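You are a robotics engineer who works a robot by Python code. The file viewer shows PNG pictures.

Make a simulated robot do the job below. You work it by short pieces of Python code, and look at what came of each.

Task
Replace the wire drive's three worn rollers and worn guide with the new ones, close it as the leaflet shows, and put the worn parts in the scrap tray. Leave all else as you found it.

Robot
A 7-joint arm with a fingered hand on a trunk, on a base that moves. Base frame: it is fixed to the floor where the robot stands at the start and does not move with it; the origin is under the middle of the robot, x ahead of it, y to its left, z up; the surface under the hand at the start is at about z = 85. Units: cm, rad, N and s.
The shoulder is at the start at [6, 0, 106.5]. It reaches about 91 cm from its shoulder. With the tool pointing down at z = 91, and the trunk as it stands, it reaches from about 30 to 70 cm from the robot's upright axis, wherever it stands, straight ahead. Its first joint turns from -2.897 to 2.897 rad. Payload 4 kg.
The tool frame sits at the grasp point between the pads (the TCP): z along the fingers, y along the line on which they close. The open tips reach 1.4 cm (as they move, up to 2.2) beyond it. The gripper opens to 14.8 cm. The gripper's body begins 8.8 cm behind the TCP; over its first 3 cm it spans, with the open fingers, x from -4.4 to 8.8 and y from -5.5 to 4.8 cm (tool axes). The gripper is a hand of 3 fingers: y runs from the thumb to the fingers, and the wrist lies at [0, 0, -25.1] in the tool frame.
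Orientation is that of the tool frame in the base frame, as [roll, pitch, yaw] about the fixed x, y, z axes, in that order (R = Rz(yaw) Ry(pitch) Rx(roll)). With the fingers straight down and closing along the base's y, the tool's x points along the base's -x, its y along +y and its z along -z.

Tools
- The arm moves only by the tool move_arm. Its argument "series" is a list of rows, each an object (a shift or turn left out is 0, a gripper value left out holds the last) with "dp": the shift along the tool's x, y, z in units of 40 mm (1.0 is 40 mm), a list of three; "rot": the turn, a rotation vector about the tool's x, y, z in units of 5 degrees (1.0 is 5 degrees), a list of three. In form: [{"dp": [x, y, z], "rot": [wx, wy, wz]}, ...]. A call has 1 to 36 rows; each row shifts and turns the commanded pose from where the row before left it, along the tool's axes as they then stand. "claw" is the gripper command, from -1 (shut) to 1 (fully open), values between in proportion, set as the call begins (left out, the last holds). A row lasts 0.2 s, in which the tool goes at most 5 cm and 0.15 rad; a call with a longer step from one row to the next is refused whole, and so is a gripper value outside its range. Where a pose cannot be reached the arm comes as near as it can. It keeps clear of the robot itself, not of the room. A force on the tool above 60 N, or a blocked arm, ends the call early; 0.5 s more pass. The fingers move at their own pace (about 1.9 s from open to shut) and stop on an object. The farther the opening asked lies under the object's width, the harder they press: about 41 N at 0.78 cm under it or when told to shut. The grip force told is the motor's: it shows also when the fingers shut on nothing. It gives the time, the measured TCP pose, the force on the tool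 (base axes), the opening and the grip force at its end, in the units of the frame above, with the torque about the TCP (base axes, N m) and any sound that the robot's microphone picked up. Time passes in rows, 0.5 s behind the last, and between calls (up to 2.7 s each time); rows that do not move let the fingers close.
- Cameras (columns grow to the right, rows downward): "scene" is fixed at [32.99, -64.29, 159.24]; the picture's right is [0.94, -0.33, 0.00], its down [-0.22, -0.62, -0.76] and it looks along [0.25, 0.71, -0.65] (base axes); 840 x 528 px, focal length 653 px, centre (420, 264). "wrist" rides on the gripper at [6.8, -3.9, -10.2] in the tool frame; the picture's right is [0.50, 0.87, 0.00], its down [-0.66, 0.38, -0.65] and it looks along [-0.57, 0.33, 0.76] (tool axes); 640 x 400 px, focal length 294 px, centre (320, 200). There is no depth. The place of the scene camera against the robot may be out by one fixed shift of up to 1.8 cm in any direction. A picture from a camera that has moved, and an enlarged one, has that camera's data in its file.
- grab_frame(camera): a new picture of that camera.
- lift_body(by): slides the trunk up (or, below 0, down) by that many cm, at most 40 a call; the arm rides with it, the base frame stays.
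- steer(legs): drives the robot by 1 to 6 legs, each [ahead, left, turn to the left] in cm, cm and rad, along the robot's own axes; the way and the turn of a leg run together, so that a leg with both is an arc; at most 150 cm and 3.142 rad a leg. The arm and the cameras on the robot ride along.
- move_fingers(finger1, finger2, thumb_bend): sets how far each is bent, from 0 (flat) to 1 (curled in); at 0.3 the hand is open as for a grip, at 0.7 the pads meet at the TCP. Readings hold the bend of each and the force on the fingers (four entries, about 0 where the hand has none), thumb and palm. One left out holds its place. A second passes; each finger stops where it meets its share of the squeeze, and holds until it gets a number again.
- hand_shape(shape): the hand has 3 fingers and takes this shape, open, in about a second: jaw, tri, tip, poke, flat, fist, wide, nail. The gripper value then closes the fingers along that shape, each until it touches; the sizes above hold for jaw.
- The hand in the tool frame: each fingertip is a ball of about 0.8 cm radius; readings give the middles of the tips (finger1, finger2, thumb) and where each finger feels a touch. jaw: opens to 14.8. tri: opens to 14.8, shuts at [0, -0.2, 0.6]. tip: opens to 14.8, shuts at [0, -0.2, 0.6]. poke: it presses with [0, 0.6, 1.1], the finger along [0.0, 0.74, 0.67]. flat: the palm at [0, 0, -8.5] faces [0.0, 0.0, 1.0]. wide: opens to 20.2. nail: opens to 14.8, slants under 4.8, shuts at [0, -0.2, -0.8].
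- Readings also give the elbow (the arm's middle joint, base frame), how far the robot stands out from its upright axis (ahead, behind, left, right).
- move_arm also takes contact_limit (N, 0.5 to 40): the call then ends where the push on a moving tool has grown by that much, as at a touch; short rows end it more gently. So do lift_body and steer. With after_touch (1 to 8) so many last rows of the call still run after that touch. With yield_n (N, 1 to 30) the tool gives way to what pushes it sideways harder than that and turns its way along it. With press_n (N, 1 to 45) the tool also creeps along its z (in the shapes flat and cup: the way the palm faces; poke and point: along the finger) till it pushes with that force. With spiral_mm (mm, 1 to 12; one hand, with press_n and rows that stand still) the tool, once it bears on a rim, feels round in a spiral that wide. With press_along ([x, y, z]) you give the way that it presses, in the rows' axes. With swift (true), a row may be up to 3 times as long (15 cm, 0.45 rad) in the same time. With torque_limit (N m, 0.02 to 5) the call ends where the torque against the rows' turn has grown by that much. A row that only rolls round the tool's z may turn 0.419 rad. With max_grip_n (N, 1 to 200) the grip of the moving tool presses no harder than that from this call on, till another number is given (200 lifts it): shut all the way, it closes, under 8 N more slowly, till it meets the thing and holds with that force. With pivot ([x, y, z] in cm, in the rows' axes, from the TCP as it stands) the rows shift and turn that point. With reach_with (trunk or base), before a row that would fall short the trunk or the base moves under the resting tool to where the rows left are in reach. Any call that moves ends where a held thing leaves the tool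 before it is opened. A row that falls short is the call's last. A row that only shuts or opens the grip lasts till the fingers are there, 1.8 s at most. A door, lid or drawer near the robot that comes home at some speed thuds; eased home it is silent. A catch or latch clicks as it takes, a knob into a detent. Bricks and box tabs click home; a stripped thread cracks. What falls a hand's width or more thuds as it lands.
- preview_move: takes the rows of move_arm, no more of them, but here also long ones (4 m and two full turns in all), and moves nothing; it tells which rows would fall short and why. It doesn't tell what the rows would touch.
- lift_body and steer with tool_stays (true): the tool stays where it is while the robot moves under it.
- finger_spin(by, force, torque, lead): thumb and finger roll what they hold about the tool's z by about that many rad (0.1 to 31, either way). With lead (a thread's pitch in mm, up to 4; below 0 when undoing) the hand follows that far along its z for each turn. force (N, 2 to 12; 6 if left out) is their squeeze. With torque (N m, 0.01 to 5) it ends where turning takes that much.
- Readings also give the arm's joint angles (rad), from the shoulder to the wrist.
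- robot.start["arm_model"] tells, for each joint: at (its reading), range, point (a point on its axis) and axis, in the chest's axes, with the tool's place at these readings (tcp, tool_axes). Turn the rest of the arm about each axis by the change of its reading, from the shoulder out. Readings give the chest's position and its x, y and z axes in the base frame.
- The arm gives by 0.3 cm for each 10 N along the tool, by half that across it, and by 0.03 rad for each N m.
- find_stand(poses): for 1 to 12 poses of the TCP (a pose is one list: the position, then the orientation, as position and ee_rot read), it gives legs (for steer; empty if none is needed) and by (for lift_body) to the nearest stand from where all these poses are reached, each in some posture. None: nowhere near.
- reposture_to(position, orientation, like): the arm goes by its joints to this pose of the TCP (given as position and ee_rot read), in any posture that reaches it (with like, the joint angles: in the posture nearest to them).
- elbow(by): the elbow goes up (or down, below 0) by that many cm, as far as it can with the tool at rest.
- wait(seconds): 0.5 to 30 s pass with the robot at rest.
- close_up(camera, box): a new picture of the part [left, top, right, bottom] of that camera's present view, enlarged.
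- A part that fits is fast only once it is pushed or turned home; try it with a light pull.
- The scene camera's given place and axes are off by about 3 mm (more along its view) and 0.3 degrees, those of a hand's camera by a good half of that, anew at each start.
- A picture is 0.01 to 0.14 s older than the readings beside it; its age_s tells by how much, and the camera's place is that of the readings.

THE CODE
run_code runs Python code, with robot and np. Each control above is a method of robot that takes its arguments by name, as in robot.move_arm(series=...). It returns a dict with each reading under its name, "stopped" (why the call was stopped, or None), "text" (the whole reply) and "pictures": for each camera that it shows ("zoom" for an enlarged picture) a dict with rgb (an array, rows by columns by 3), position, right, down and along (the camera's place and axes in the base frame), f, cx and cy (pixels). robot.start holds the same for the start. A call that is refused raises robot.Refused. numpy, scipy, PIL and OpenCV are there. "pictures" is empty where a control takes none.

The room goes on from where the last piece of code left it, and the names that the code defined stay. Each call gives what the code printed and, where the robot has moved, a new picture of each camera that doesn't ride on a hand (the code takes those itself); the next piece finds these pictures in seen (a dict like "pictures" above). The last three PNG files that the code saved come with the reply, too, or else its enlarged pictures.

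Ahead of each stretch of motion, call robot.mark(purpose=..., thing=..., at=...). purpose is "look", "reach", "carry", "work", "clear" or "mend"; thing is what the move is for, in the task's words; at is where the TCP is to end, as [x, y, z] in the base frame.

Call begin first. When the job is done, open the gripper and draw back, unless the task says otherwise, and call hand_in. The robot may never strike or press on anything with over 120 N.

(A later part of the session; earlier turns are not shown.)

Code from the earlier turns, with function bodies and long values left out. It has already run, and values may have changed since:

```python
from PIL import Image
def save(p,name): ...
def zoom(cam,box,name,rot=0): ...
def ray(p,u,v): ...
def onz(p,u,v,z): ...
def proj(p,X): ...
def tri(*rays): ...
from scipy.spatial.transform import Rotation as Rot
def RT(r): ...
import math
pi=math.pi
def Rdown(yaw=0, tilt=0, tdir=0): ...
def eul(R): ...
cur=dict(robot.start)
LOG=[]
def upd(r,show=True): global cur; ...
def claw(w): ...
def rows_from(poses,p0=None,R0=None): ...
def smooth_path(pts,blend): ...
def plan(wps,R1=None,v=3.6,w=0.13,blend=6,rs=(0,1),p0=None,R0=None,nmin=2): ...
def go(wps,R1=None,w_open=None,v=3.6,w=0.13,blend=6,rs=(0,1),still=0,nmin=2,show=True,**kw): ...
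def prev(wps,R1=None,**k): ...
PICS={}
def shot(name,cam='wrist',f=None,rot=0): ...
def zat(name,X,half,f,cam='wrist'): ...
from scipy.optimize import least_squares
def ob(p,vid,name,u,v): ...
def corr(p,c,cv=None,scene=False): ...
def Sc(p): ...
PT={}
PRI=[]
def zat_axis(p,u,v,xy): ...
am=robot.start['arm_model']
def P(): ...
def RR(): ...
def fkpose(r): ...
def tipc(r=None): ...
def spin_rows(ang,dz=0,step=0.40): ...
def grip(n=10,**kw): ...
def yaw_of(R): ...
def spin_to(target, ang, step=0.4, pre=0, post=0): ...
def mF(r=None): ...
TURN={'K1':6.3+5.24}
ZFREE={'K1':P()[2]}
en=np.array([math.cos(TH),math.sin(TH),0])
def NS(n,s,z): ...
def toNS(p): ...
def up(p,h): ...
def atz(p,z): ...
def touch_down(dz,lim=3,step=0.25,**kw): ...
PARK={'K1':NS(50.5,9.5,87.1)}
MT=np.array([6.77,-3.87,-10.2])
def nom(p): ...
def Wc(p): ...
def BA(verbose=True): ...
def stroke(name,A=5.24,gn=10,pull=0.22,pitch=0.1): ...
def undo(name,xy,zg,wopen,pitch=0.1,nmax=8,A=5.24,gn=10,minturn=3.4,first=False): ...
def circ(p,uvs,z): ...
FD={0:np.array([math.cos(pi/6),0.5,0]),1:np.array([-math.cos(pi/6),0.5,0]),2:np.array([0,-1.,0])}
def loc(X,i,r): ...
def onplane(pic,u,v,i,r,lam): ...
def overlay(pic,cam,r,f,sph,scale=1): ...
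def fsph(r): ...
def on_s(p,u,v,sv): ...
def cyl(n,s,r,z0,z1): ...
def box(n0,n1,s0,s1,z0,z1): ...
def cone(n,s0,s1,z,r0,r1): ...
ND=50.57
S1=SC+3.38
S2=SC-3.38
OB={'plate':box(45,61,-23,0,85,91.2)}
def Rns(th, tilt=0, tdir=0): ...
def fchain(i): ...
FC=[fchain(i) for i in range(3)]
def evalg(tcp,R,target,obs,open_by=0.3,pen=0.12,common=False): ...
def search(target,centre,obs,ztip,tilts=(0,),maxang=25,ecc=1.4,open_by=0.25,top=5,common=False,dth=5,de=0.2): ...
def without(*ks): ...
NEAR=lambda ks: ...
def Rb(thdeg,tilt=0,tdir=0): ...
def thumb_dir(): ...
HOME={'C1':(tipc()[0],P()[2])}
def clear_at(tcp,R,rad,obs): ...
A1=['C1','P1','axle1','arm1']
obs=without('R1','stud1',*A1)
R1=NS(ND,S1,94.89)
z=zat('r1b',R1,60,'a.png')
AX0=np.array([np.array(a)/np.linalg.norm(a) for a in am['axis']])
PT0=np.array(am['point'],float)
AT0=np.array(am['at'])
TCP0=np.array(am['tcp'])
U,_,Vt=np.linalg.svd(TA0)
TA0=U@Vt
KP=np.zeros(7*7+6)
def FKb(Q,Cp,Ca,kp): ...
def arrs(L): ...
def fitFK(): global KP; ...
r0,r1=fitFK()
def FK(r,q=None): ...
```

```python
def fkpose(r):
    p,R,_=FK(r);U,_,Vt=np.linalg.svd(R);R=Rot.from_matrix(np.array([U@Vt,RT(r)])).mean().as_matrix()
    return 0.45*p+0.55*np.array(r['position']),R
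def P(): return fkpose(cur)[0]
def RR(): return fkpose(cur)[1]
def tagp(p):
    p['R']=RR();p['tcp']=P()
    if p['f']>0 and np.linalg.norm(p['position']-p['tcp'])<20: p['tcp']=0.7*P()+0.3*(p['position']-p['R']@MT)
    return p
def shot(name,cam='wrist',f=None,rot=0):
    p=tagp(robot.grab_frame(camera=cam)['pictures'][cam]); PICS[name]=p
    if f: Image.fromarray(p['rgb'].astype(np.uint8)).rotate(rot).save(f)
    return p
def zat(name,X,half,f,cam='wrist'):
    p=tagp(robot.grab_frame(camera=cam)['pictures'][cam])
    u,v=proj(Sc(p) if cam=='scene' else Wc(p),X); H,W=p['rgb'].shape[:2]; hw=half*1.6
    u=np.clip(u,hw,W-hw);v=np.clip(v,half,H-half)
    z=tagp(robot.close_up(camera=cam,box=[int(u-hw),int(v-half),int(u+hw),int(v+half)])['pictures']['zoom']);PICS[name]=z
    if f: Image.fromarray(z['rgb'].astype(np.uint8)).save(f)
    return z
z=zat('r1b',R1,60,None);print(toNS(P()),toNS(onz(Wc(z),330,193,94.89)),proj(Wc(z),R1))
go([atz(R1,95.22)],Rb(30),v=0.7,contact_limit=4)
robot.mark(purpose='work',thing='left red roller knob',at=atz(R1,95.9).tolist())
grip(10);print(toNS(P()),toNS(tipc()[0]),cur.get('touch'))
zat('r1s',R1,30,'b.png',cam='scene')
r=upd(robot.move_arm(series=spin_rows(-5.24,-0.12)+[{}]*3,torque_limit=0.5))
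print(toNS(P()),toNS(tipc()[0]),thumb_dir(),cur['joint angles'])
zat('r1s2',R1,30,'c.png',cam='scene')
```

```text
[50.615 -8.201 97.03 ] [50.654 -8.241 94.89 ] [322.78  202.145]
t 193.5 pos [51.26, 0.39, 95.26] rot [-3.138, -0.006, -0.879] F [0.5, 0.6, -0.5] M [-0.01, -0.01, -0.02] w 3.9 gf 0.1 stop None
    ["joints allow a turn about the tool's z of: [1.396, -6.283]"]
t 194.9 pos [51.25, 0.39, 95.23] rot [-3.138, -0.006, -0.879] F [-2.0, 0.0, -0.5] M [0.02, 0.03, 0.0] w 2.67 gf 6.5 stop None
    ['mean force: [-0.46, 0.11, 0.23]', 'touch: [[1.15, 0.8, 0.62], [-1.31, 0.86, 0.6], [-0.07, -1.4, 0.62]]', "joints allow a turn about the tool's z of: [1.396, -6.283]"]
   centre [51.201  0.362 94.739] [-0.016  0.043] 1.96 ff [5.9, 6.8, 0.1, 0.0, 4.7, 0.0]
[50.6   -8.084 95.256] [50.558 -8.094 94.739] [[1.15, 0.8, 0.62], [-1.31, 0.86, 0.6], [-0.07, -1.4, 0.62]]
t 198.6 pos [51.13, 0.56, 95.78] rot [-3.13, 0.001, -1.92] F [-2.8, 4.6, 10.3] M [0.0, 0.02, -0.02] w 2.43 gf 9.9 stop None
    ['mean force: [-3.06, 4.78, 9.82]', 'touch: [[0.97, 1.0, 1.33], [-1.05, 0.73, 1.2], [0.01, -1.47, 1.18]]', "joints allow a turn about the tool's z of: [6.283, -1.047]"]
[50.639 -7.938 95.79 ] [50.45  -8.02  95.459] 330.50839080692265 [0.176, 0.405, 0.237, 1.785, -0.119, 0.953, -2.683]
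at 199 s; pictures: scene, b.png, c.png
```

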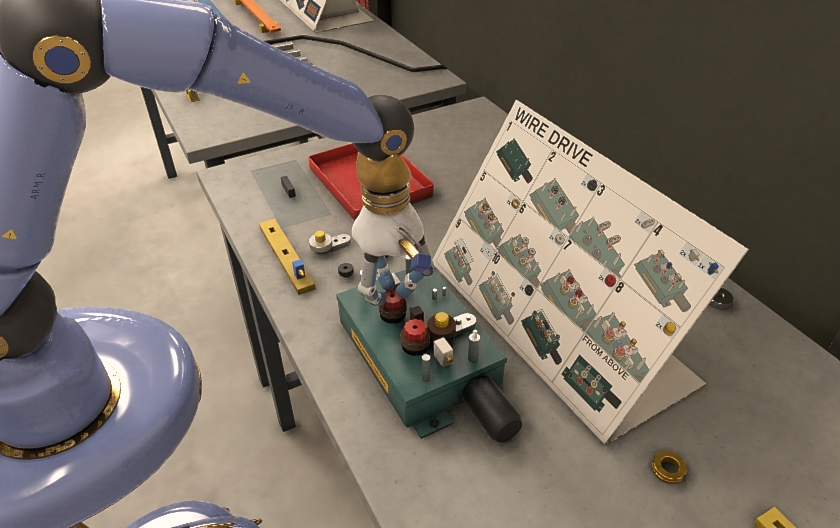

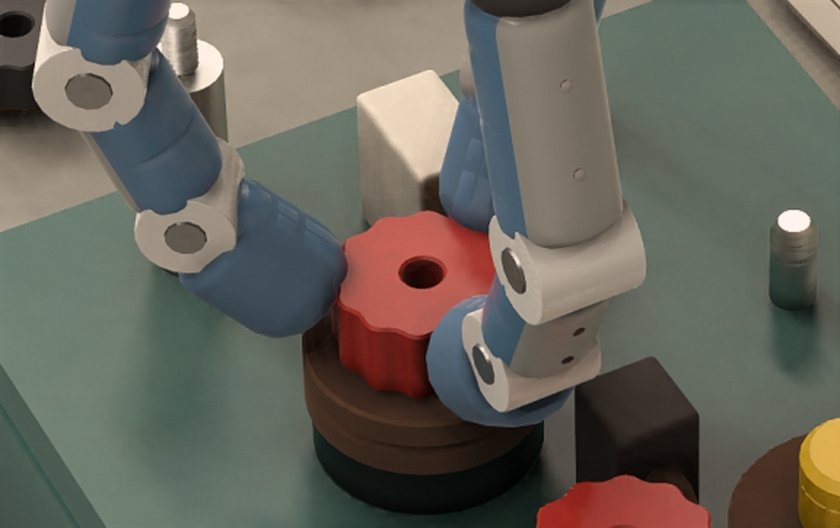

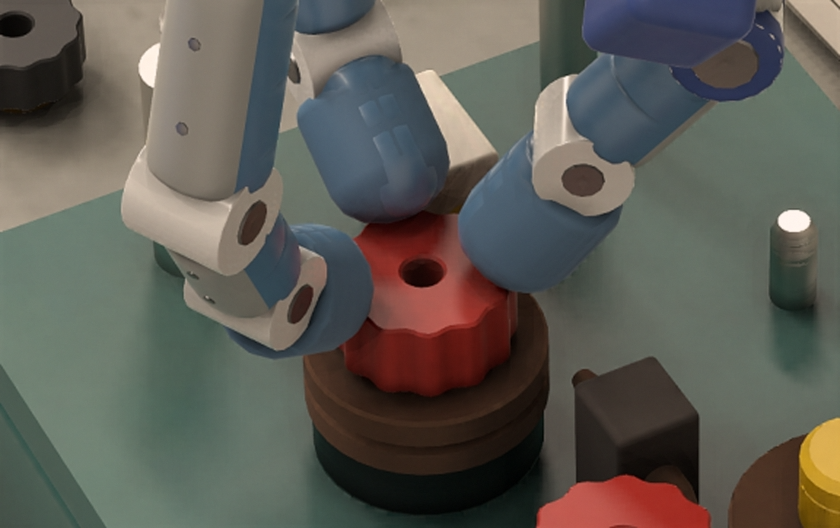

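```python
print(cur['fingertips'],cur['touch'],cur['finger forces'],P())
for t,c in zip(cur['fingertips'],cur['touch']):
    T=toNS(P()+RR()@np.array(t));Cc=toNS(P()+RR()@np.array(c));rho=math.hypot(T[0]-ND,T[1]-S1)
    print(T,Cc,'rho',round(rho,2),'dist',np.linalg.norm(T-Cc).round(2),'touch rho',round(math.hypot(Cc[0]-ND,Cc[1]-S1),2),'top by ball r=.65',round(T[2]-math.sqrt(max(0,0.65**2-(rho-1.42)**2)),2))
overlay(PICS['r1s2'],Sc(PICS['r1s2']),cur,'a.png',[x for x in fsph(cur) if x[2]=='red'])
z=zat('r1c',R1,70,None);overlay(z,Wc(z),cur,'b.png',[x for x in fsph(cur) if x[2]=='red'],2)
a=PICS['r1s']['rgb'][190:420,320:540];b=PICS['r1s2']['rgb'][190:420,320:540]
Image.fromarray(np.hstack([a,b]).astype(np.uint8)).resize((1320,690),Image.BICUBIC).save('c.png')
```

```text
[[0.98, 1.51, 0.39], [-1.42, 0.38, 0.3], [-0.06, -1.46, 0.3]] [[0.97, 1.0, 1.33], [-1.05, 0.73, 1.2], [0.01, -1.47, 1.18]] [9.8, 5.5, 0.0, 0.0, 11.0, 0.0] [51.255  0.528 95.79 ]
[48.847 -8.05  95.381] [49.307 -8.298 94.447] rho 1.72 dist 1.07 touch rho 1.28 top by ball r=.65 94.81
[51.011 -6.517 95.487] [50.534 -6.672 94.582] rho 1.61 dist 1.03 touch rho 1.4 top by ball r=.65 94.87
[51.943 -8.607 95.509] [51.927 -8.677 94.629] rho 1.47 dist 0.88 touch rho 1.49 top by ball r=.65 94.86
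at 199 s; pictures: a.png, b.png, c.png
```

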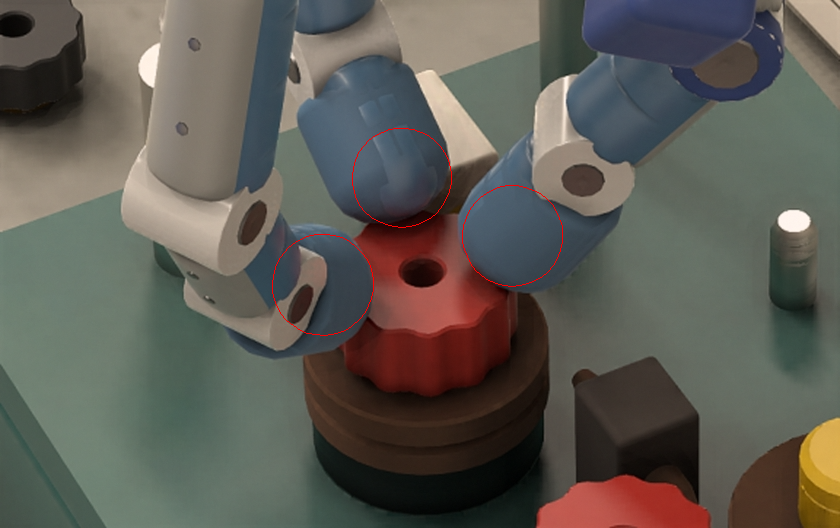

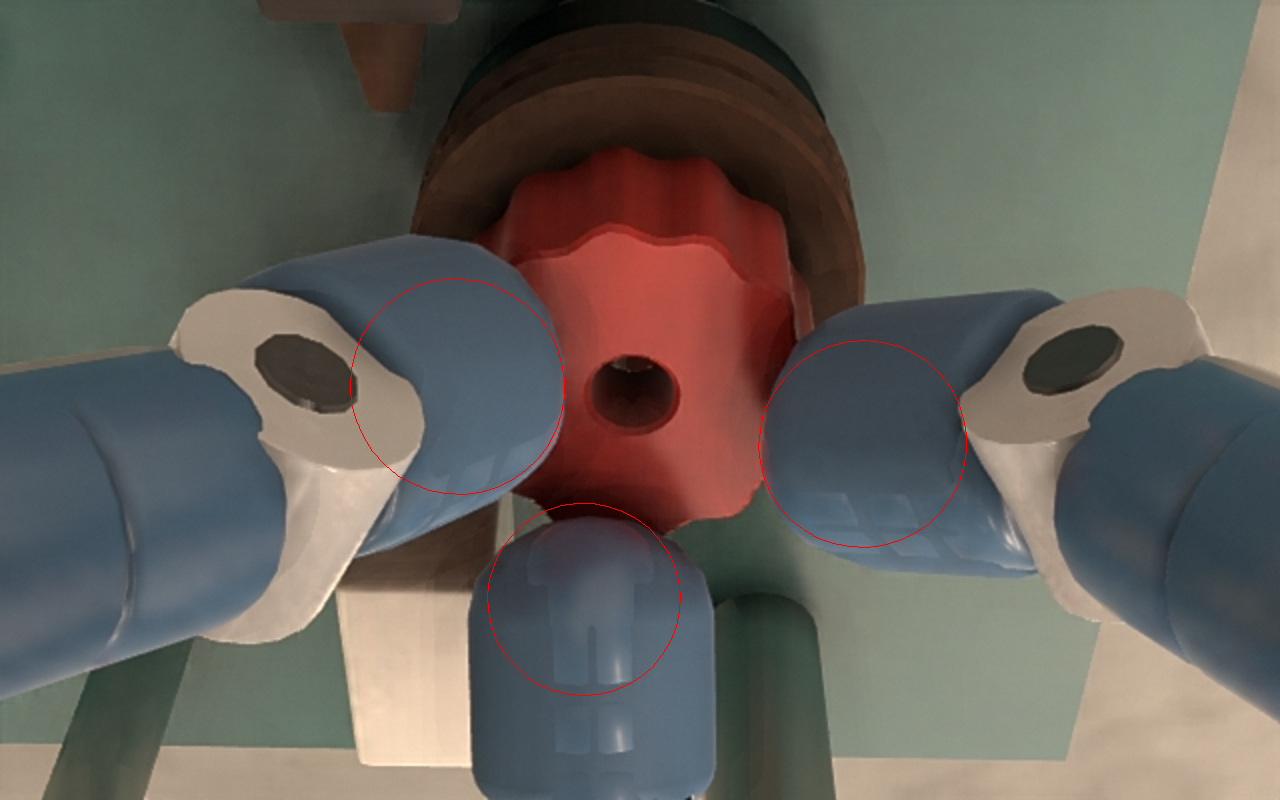

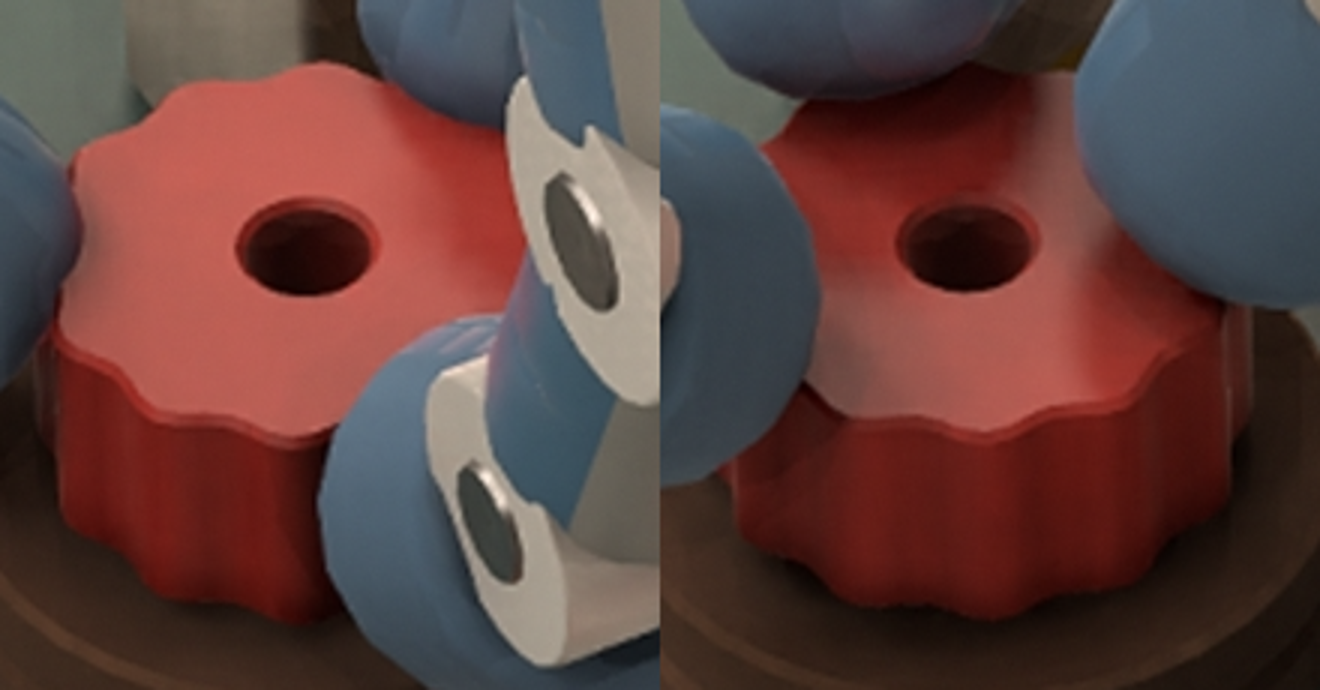

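```python
PRI[:]=[('R1',np.array([0,0,94.68]),np.array([1e3,1e3,0.04]))]
BA()
DZ=-0.21
def back_swing(target,th_from_to,wopen,lift=0.7,step=0.40):
    # open, rise a little, roll back and come down at the end
    p0=P();R0=RR();y0=yaw_of(R0);ang=th_from_to
    n=max(2,int(math.ceil(abs(ang)/step))+1);sp=np.ones(n);sp[0]=sp[-1]=0.5;u=np.cumsum(sp)/sp.sum()
    target=np.array(target,float);zt=max(p0[2],target[2])+lift if lift else None
    poses=[(atz(p0,zt) if lift else p0,Rdown(y0-pi))]
    for j,f in enumerate(u):
        q=p0+(target-p0)*f
        if lift: q[2]=zt
        poses.append((q,Rdown(y0-pi-ang*f)))
    if lift: poses+=[(atz(target,(zt+target[2])/2),poses[-1][1]),(target,poses[-1][1])]
    rows=rows_from(poses)
    for r in rows[1:]: r['rot'][0]=r['rot'][1]=0.0
    return upd(robot.move_arm(series=[{}]+rows,claw=claw(wopen)),False)
robot.mark(purpose='mend',thing='left red roller knob',at=atz(R1,94.95).tolist())
R1=atz(PT['R1'],94.68);R2=atz(PT['R2'],94.68)
r=back_swing(atz(R1,94.95),math.radians(thumb_dir()-30),3.9,lift=0.1)
print(r['stopped'],toNS(P()),thumb_dir(),cur['force'],cur['fingertips'])
robot.mark(purpose='work',thing='left red roller knob',at=atz(R1,95.7).tolist())
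r=upd(robot.move_arm(series=[{},{}],claw=-1,max_grip_n=12));print(toNS(P()),toNS(tipc()[0]),cur['finger forces'])
zat('r1s',R1,30,'b.png',cam='scene')
r=upd(robot.move_arm(series=spin_rows(-5.24,-0.09)+[{}]*3,torque_limit=0.5))
print(toNS(P()),toNS(tipc()[0]),thumb_dir(),cur['fingertips'])
zat('r1s2',R1,30,'c.png',cam='scene')
```

```text
w [-0.078 -0.027  0.135] [ 0.097  2.622 -1.932] [0.046 0.053 0.072] s [ 0.267  0.892 -1.287] [-1.56  -1.684 -1.801] cost 9.997226325492647 maxres 0.7950693073298417
C1 [55.263  1.055 94.669] [0.031 0.037 0.079] [54.68  -8.081 94.669]
K1 [48.739  5.8   97.262] [0.035 0.036 0.067] [49.028 -2.324 97.262]
K2 [ 58.832 -11.063  97.228] [0.04 0.04 0.06] [ 56.2   -20.621  97.228]
P_near [ 51.773 -12.263  95.264] [0.037 0.039 0.058] [ 49.039 -20.64   95.264]
R1 [51.202  0.396 94.691] [0.024 0.024 0.039] [50.565 -8.061 94.691]
R2 [52.318 -6.285 94.691] [0.028 0.031 0.051] [ 50.563 -14.834  94.691]
ST1 [48.746  5.835 96.435] [0.038 0.069 0.076] [49.04  -2.29  96.435]
ST2 [ 58.877 -11.064  96.419] [0.046 0.049 0.063] [ 56.243 -20.629  96.419]
cornerL [44.521  7.083 91.01 ] [0.082 0.126 0.17 ] [45.08  -0.363 91.01 ]
None [50.41  -8.346 94.49 ] 29.89399492183878 [-0.1, -0.9, 0.5] [[2.45, 1.39, 0.61], [-2.22, 1.26, 0.62], [-0.01, -2.71, 0.61]]
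t 205.9 pos [51.26, 0.15, 94.61] rot [3.141, 0.007, -0.881] F [1.5, 0.1, 3.4] M [-0.01, 0.04, -0.01] w 2.22 gf 12.0 stop None
    ['mean force: [0.44, 0.56, 2.33]', 'touch: [[1.52, 0.76, 1.4], [-1.69, 0.92, 1.46], [0.02, -1.63, 0.84]]', "joints allow a turn about the tool's z of: [1.396, -6.283]"]
[50.563 -8.319 94.602] [50.556 -8.317 93.982] [11.7, 11.6, 0.1, 0.0, 13.2, 0.0]
t 209.6 pos [51.29, 0.15, 94.65] rot [3.133, 0.002, -1.925] F [0.3, 1.9, 0.8] M [0.05, 0.06, -0.08] w 2.13 gf 12.1 stop None
    ['mean force: [1.55, 2.37, 0.91]', 'touch: [[1.4, 1.12, 1.27], [-1.67, 0.96, 1.32], [0.0, -1.22, 0.64]]', "joints allow a turn about the tool's z of: [6.283, -1.047]"]
[50.634 -8.333 94.696] [50.505 -8.123 94.025] 330.1818781453521 [[1.55, 1.32, 0.62], [-1.93, 1.06, 0.73], [-0.03, -1.79, 0.67]]
at 210 s; pictures: scene, b.png, c.png
```

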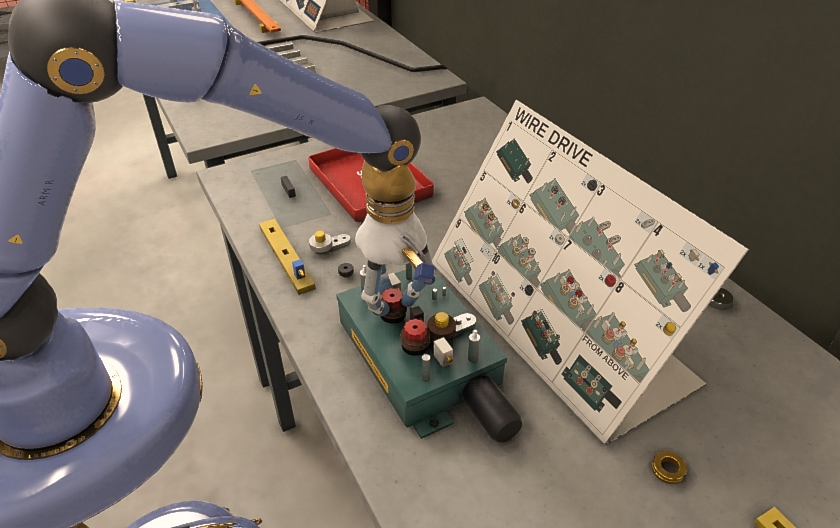

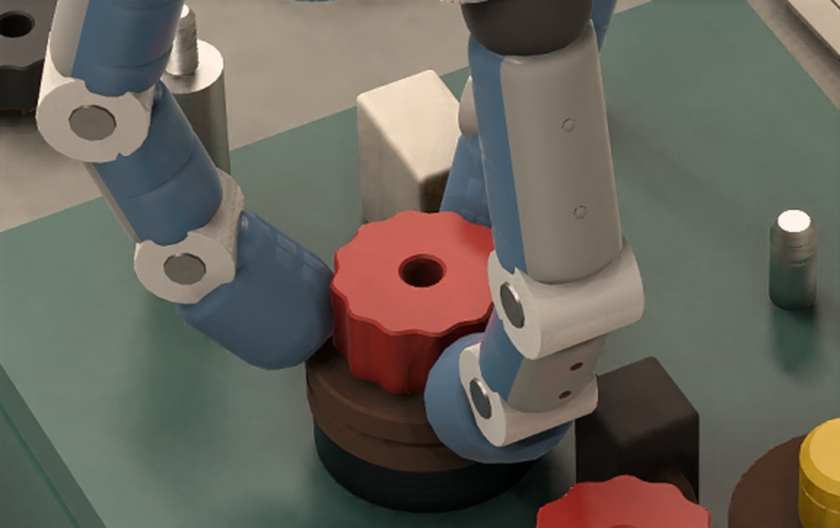

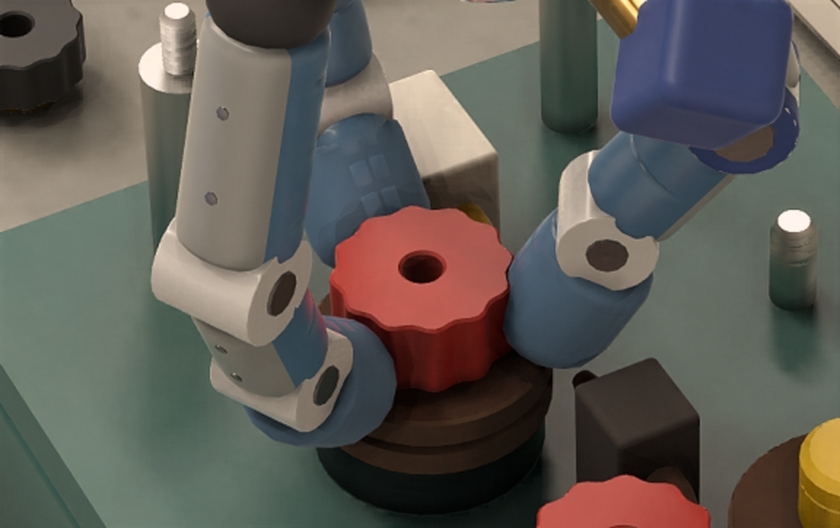

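```python
def cmd_est():
    # commanded TCP, from the measured one and the arm's give
    F=mF();R=RR();f=R.T@F;return P()-R@(f*[0.015,0.015,0.03])
def back_swing(target,th_to,wopen,lift=0.6,step=0.40,sign=1):
    ang=math.radians((sign*(thumb_dir()-th_to))%360)*sign
    p0=cmd_est();R0=RR();y0=yaw_of(R0)
    n=max(2,int(math.ceil(abs(ang)/step))+1);sp=np.ones(n);sp[0]=sp[-1]=0.5;u=np.cumsum(sp)/sp.sum()
    target=np.array(target,float);zt=max(p0[2],target[2])+lift
    poses=[(atz(p0,zt) if lift else p0,Rdown(y0-pi))]
    for f in u:
        q=p0+(target-p0)*f
        if lift: q[2]=zt
        poses.append((q,Rdown(y0-pi-ang*f)))
    if lift: poses+=[(atz(target,(zt+target[2])/2),poses[-1][1]),(target,poses[-1][1])]
    rows=rows_from(poses,p0,R0)
    for r in rows[1:]: r['rot'][0]=r['rot'][1]=0.0
    r=upd(robot.move_arm(series=[{}]+rows,claw=claw(wopen)),False)
    return r
def fix_rows(target,n=2,thr=0.08):
    d=np.array(target)-P()
    if np.abs(d).max()<thr: return [{}]*n
    return [{'dp':(RR().T@d/4).tolist()}]+[{}]*(n-1)
def stroke(name,target=None,A=5.24,gn=12,pull=0.05,pitch=0.1):
    r=upd(robot.move_arm(series=[{},{}] if target is None else fix_rows(target),claw=-1,max_grip_n=gn),False);z0=P()[2];f0=mF()[2];c=tipc()
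    r=upd(robot.move_arm(series=spin_rows(-A,-(pull+A/2/pi*pitch))+[{}]*3,torque_limit=0.6),False)
    TURN[name]=TURN.get(name,0)+A
    print(name,'turns %.2f'%(TURN[name]/2/pi),'c',toNS(c[0]),'->',toNS(tipc()[0]),'z0 %.2f rise %.2f'%(z0,P()[2]-z0),'f0 %.2f'%f0,'F',mF(),'M',cur['moment'],'w',cur['gripper_width'],'q7',cur['joint angles'][6],'tz',[t[2] for t in cur.get('touch',[])],r['stopped'])
    if r['stopped']: print(r['text'])
    return r
def undo(name,X,zg,wopen,th0=30,nmax=6,minturn=3.3,lift=0.55,A=5.24,first=False):
    for i in range(nmax):
        tg=atz(X,zg+TURN.get(name,0)/(2*pi)*0.1)
        if not(first and i==0):
            r=back_swing(tg,th0,wopen,lift)
            if r['stopped']: print(r['text']);return False
        test=(TURN.get(name,0)+A)/2/pi>=minturn
        r=stroke(name,tg,A,pull=0.25 if test else 0.02)
        if r['stopped'] or mF()[2]>4: return False
        if test and mF()[2]>-1.2: return True
    return False
TURN['R1']=1.1*2*pi
free=undo('R1',R1,94.92,3.9,nmax=4)
print(free)
zat('r1s3',R1,30,'c.png',cam='scene')
```

```text
R1 turns 1.93 c [50.583 -8.136 94.326] -> [50.629 -8.103 94.428] z0 95.00 rise 0.06 f0 0.22 F [ 2.66 -0.9  -0.85] M [0.0, -0.04, -0.01] w 2.05 q7 -2.646 tz [0.59, 0.47, 0.72] None
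R1 turns 2.77 c [50.49  -8.156 94.434] -> [50.658 -8.209 94.464] z0 95.05 rise 0.04 f0 -0.10 F [0.75 2.41 0.74] M [0.0, -0.03, -0.03] w 2.32 q7 -2.637 tz [0.6, 0.62, 0.65] None
R1 turns 3.60 c [50.621 -8.141 94.601] -> [50.602 -8.137 94.743] z0 95.28 rise 0.03 f0 -0.30 F [ 1.31 -1.33 -2.98] M [-0.02, 0.02, 0.01] w 2.33 q7 -2.627 tz [0.58, 0.6, 0.5] None
R1 turns 4.44 c [50.651 -8.116 94.779] -> [50.539 -8.093 95.02 ] z0 95.31 rise 0.24 f0 0.18 F [ 0.39 -0.56  0.02] M [0.0, -0.05, 0.02] w 2.45 q7 -2.625 tz [0.62, 0.66, 0.46] None
True
at 250 s; pictures: scene, c.png
```

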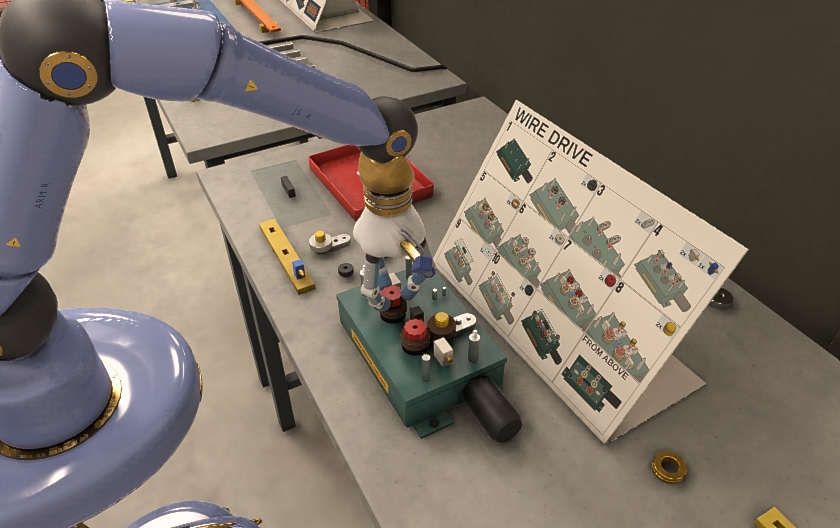

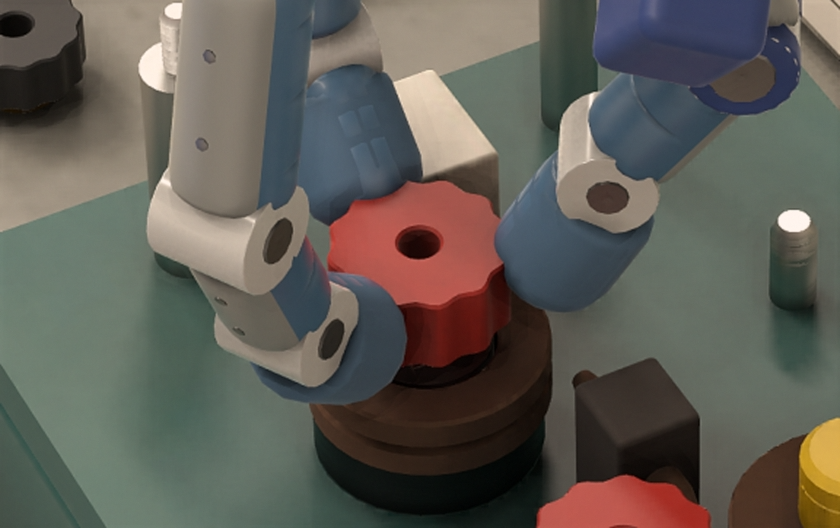

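```python
ZFREE['R1']=P()[2]
PARK['R1']=NS(40.3,-3.5,87.0)
robot.mark(purpose='carry',thing='left red roller knob',at=PARK['R1'].tolist())
r=go([up(P(),1.0)],v=0.5,contact_limit=4)
if not r['stopped']:
    go([atz(P(),99.5),atz(PARK['R1'],99),atz(PARK['R1'],88.0)],Rb(180),w=0.145,blend=3.5,rs=(0.08,0.72))
    z=zat('r1p',up(P(),-0.5),90,'a.png');print(toNS(P()),thumb_dir())
    zat('hub1',R1,30,'c.png',cam='scene')
    touch_down(2.0,3)
    print(toNS(P()),toNS(tipc()[0]))
```

```text
t 250.9 pos [51.25, 0.41, 96.73] rot [3.14, 0.005, -1.929] F [0.3, -0.3, 0.1] M [-0.01, 0.0, -0.03] w 2.45 gf 9.0 stop None
    ['touch: [[1.27, 0.68, 0.58], [-1.11, 0.7, 0.54], [-0.03, -1.43, 0.53]]', "joints allow a turn about the tool's z of: [6.283, -1.047]"]
t 257.4 pos [40.13, 3.16, 88.03] rot [-3.14, -0.007, 1.738] F [-0.1, -0.2, 0.1] M [-0.02, 0.0, 0.01] w 2.48 gf 8.5 stop None
    ['touch: [[1.28, 0.65, 0.56], [-1.21, 0.69, 0.58], [-0.02, -1.37, 0.47]]', "joints allow a turn about the tool's z of: [4.189, -4.014]"]
[40.135 -3.494 87.985] 180.0683643650762
t 259.4 pos [40.1, 3.22, 86.74] rot [3.142, -0.007, 1.738] F [0.2, 0.4, 0.7] M [0.02, -0.01, 0.0] w 2.5 gf 10.3 stop stopped in row 7: the force on the tool changed by as much as was asked; the commanded pose now lies on the row's line, as far along as the tool got
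    ['touch: [[1.25, 0.82, 0.6], [-1.2, 0.69, 0.64], [-0.05, -1.37, 0.53]]', "joints allow a turn about the tool's z of: [4.189, -4.014]", "stopped in row 7: the force on the tool changed by as much as was asked; the commanded pose now lies on the row's line, as far along as the tool got"]
[40.133 -3.457 86.698] [40.22  -3.454 86.154]
at 259 s; pictures: scene, a.png, c.png
```

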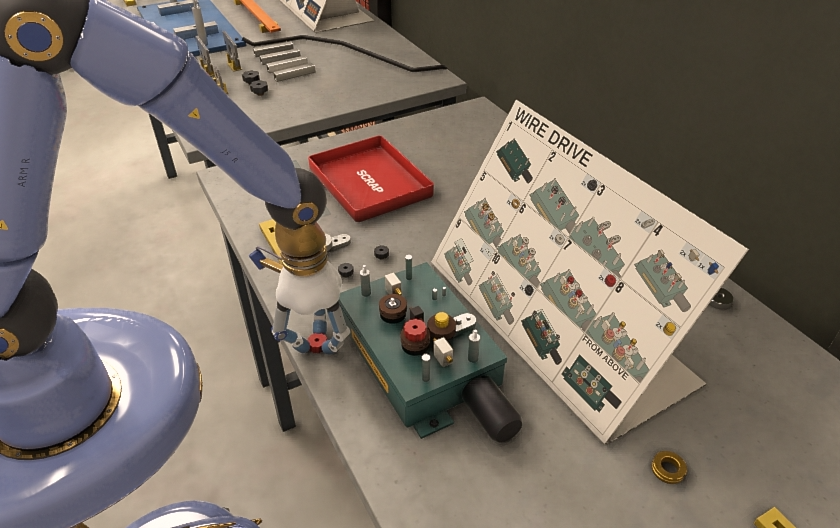

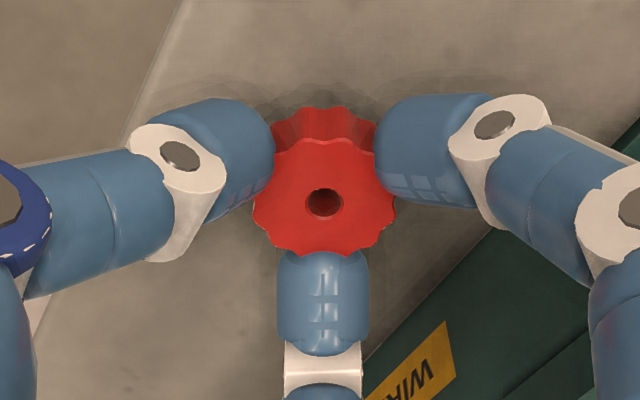

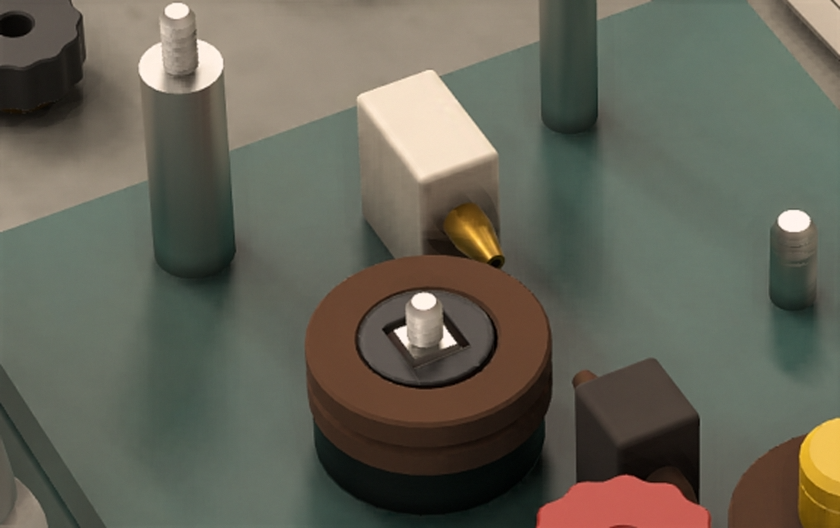

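```python
PARK['R1']=atz(tipc()[0],P()[2])
robot.mark(purpose='clear',thing='left red roller knob',at=up(P(),6).tolist())
upd(robot.move_arm(series=[{},{}],claw=claw(3.8)),False)
C2=NS(54.67,-14.84,94.67);C1=NS(54.67,-8.07,94.67)
robot.mark(purpose='reach',thing='right yellow cap',at=atz(C2,94.8).tolist())
go([atz(P(),94),NS(41,-5,99.5),atz(C2,100),atz(C2,96.8)],Rb(104),blend=3.5,rs=(0.3,0.92))
go([atz(C2,94.75)],Rb(104),w_open=2.7,v=0.6,contact_limit=4)
z=zat('c2a',C2,70,'a.png');print(toNS(P()),thumb_dir(),proj(Wc(z),C2))
r=upd(robot.move_arm(series=[{},{}],claw=-1,max_grip_n=16));print(toNS(P()),toNS(tipc()[0]),cur['finger forces'])
zat('c2s',C2,30,'b.png',cam='scene')
```

```text
t 265.0 pos [56.34, -5.61, 96.78] rot [3.14, -0.001, 0.409] F [-0.4, -0.2, -0.1] M [0.03, 0.04, -0.02] w 3.78 gf 0.1 stop None
    ["joints allow a turn about the tool's z of: [2.618, -4.712]"]
t 266.7 pos [56.47, -5.62, 94.84] rot [3.138, -0.001, 0.411] F [0.3, 0.1, -0.2] M [0.01, -0.01, -0.01] w 2.73 gf 0.1 stop None
    ["joints allow a turn about the tool's z of: [2.618, -4.712]"]
[ 54.732 -14.85   94.815] 104.05529054181658 [320.468 200.887]
t 268.7 pos [56.44, -5.59, 94.8] rot [3.138, -0.003, 0.409] F [0.3, -1.0, 0.3] M [0.0, 0.01, -0.01] w 1.32 gf 16.4 stop None
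    ['mean force: [0.27, 0.07, 0.23]', 'touch: [[0.78, 0.47, 0.57], [-0.89, 0.41, 0.46], [-0.01, -0.69, 0.5]]', "joints allow a turn about the tool's z of: [2.618, -4.712]"]
[ 54.693 -14.829  94.752] [ 54.669 -14.934  94.245] [15.0, 14.0, 0.0, 0.0, 13.1, 0.0]
at 269 s; pictures: scene, a.png, b.png
```

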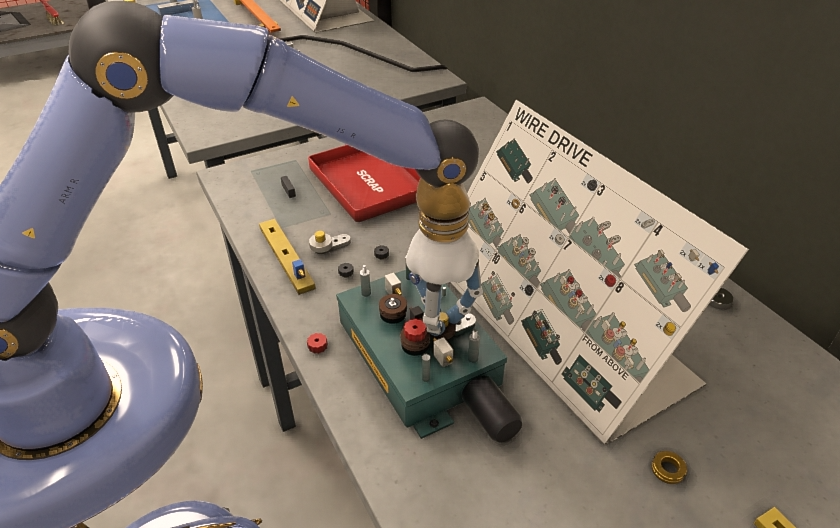

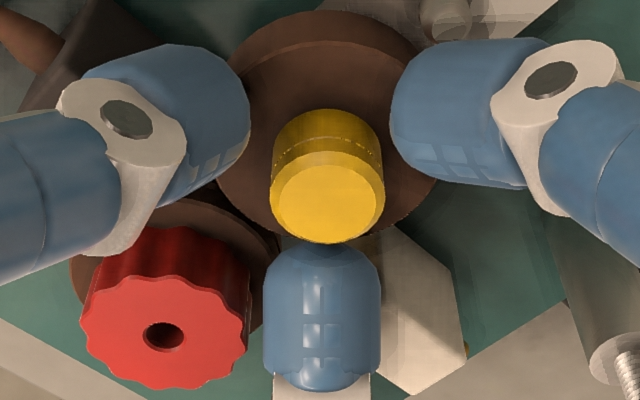

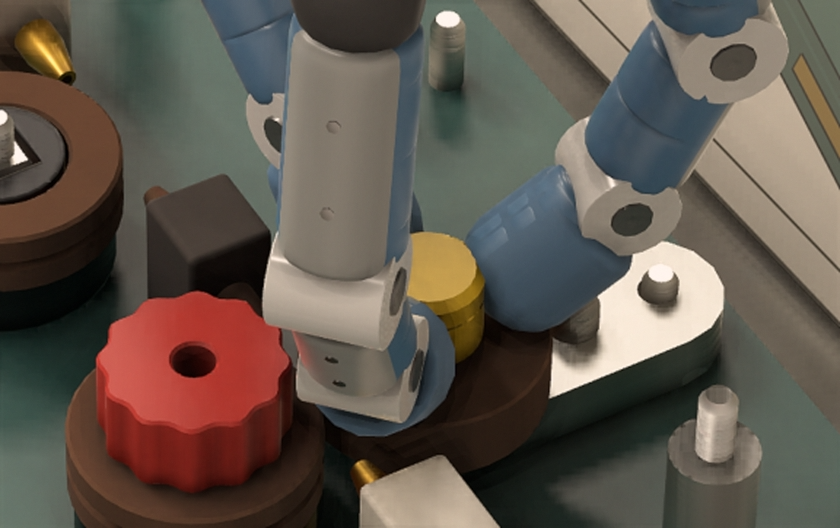

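```python
robot.mark(purpose='work',thing='right yellow cap',at=P().tolist())
HOME['C2']=(tipc()[0],P()[2])
zat('c2b',C2,45,'a.png')
t0=np.array(cur['fingertips'])
r=upd(robot.move_arm(series=[{'rot':[0,0,-1.0]}]*7+[{}]*2,torque_limit=0.2))
print(thumb_dir(),t0,cur['fingertips'],cur['finger forces'],toNS(P()))
zat('c2c',C2,45,'b.png');zat('c2s2',C2,30,'c.png',cam='scene')
```

```text
t 271.0 pos [56.4, -5.76, 94.97] rot [3.142, 0.005, 1.017] F [-0.6, -1.3, -0.7] M [-0.01, 0.01, -0.18] w 1.36 gf 15.9 stop None
    ['mean force: [-0.22, -0.75, -0.14]', 'touch: [[0.48, 0.7, 0.54], [-1.15, 0.39, 0.46], [-0.08, -0.66, 0.46]]', "joints allow a turn about the tool's z of: [3.316, -4.189]"]
138.76503316509266 [[ 1.2   0.69  0.56]
 [-1.33  0.62  0.5 ]
 [-0.04 -1.29  0.46]] [[0.92, 0.97, 0.51], [-1.56, 0.55, 0.49], [-0.04, -1.29, 0.46]] [15.6, 18.3, 0.0, 0.0, 14.0, 0.0] [ 54.676 -14.96   94.896]
at 271 s; pictures: scene, a.png, b.png, c.png
```

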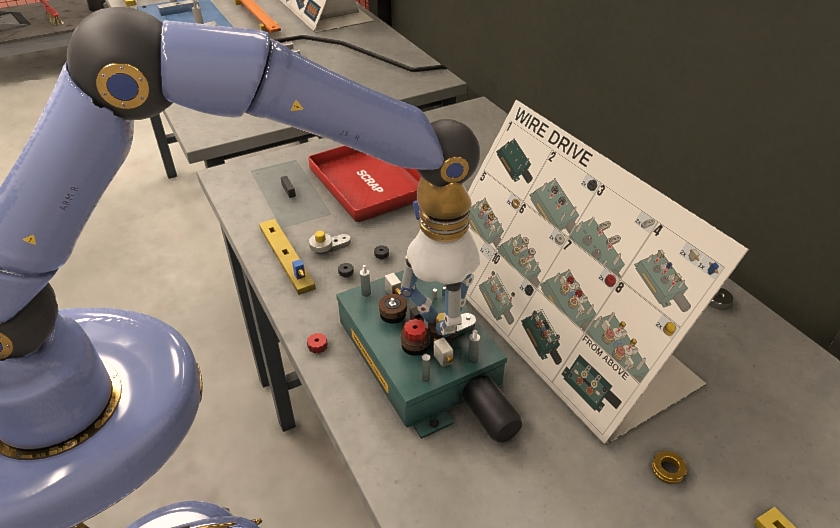

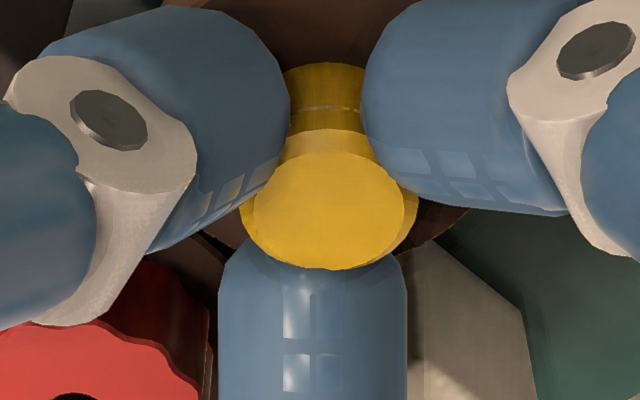

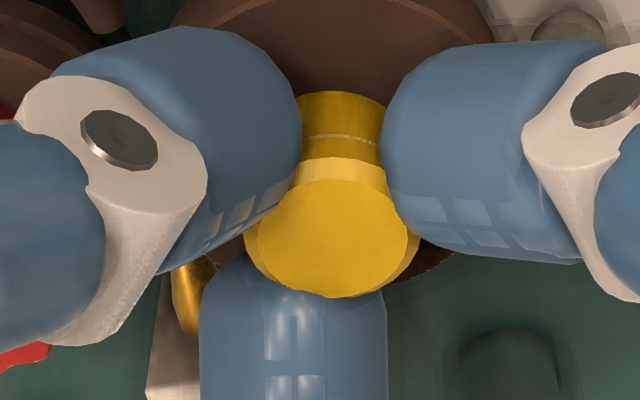

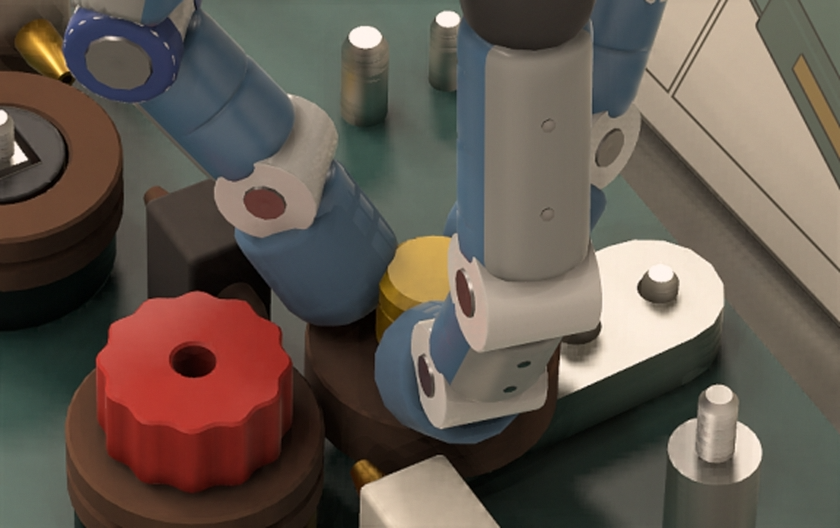

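```python
r=upd(robot.move_arm(series=[{'dp':[0,0,-0.1/4]}]*5+[{}]*2,contact_limit=18))
print(thumb_dir(),cur['fingertips'],cur['finger forces'],toNS(P()))
zat('c2d',C2,45,'b.png');zat('c2s3',C2,30,'c.png',cam='scene')
```

```text
t 272.6 pos [55.97, -5.59, 95.22] rot [-3.137, 0.007, 1.019] F [-10.1, -3.0, -2.9] M [-0.01, 0.05, -0.04] w 1.28 gf 16.1 stop None
    ['mean force: [-9.67, -2.25, -3.46]', 'touch: [[0.65, -0.38, 0.26], [-0.57, 0.77, 0.47], -]', "joints allow a turn about the tool's z of: [3.316, -4.189]"]
138.9352208891507 [[0.97, -0.54, 0.29], [-1.09, 0.9, 0.52], [0.01, -0.82, 0.31]] [16.2, 14.2, 0.0, 0.0, 0.1, 0.0] [ 54.292 -14.802  95.261]
at 273 s; pictures: scene, b.png, c.png
```

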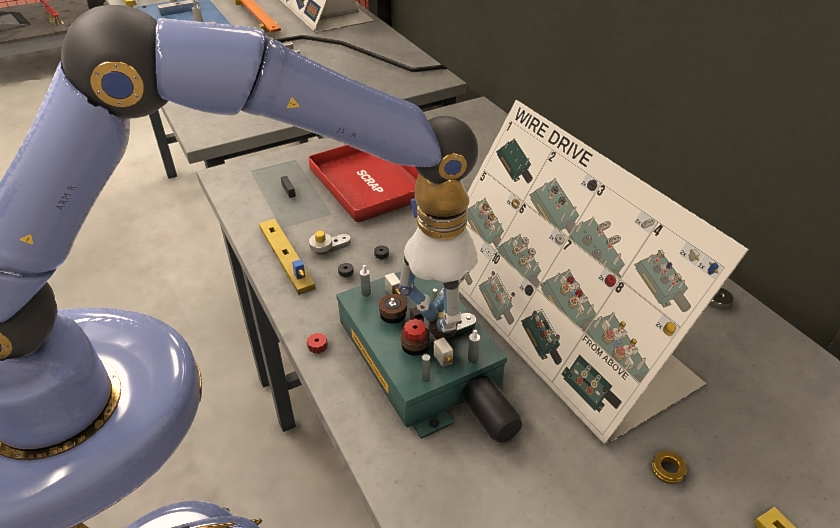

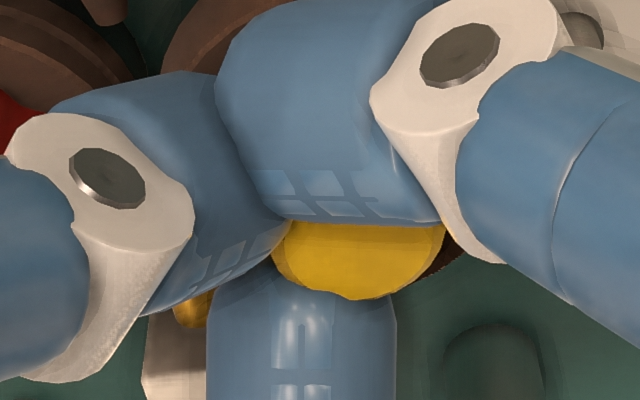

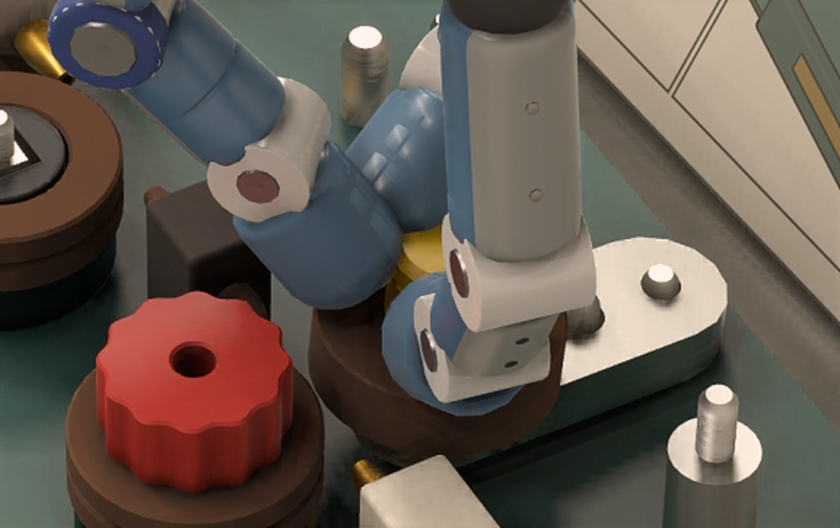

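```python
robot.mark(purpose='mend',thing='right yellow cap',at=P().tolist())
r=upd(robot.move_arm(series=[{}]*3,claw=claw(2.8)))
print(thumb_dir(),cur['fingertips'],cur['finger forces'],toNS(P()))
zat('c2e',C2,70,'b.png');zat('c2s4',C2,30,'c.png',cam='scene')
```

```text
t 275.7 pos [55.65, -5.63, 95.21] rot [-3.136, 0.008, 1.019] F [-0.6, 0.0, -0.9] M [0.01, -0.03, -0.04] w 2.83 gf 0.2 stop None
    ['mean force: [-0.73, -0.41, -0.34]', "joints allow a turn about the tool's z of: [3.316, -4.189]"]
138.86077609011608 [[1.94, 1.13, 0.6], [-1.93, 1.06, 0.6], [-0.05, -2.14, 0.52]] [0.0, 0.1, 0.0, 0.0, 0.1, 0.0] [ 53.975 -14.789  95.185]
at 276 s; pictures: scene, b.png, c.png
```

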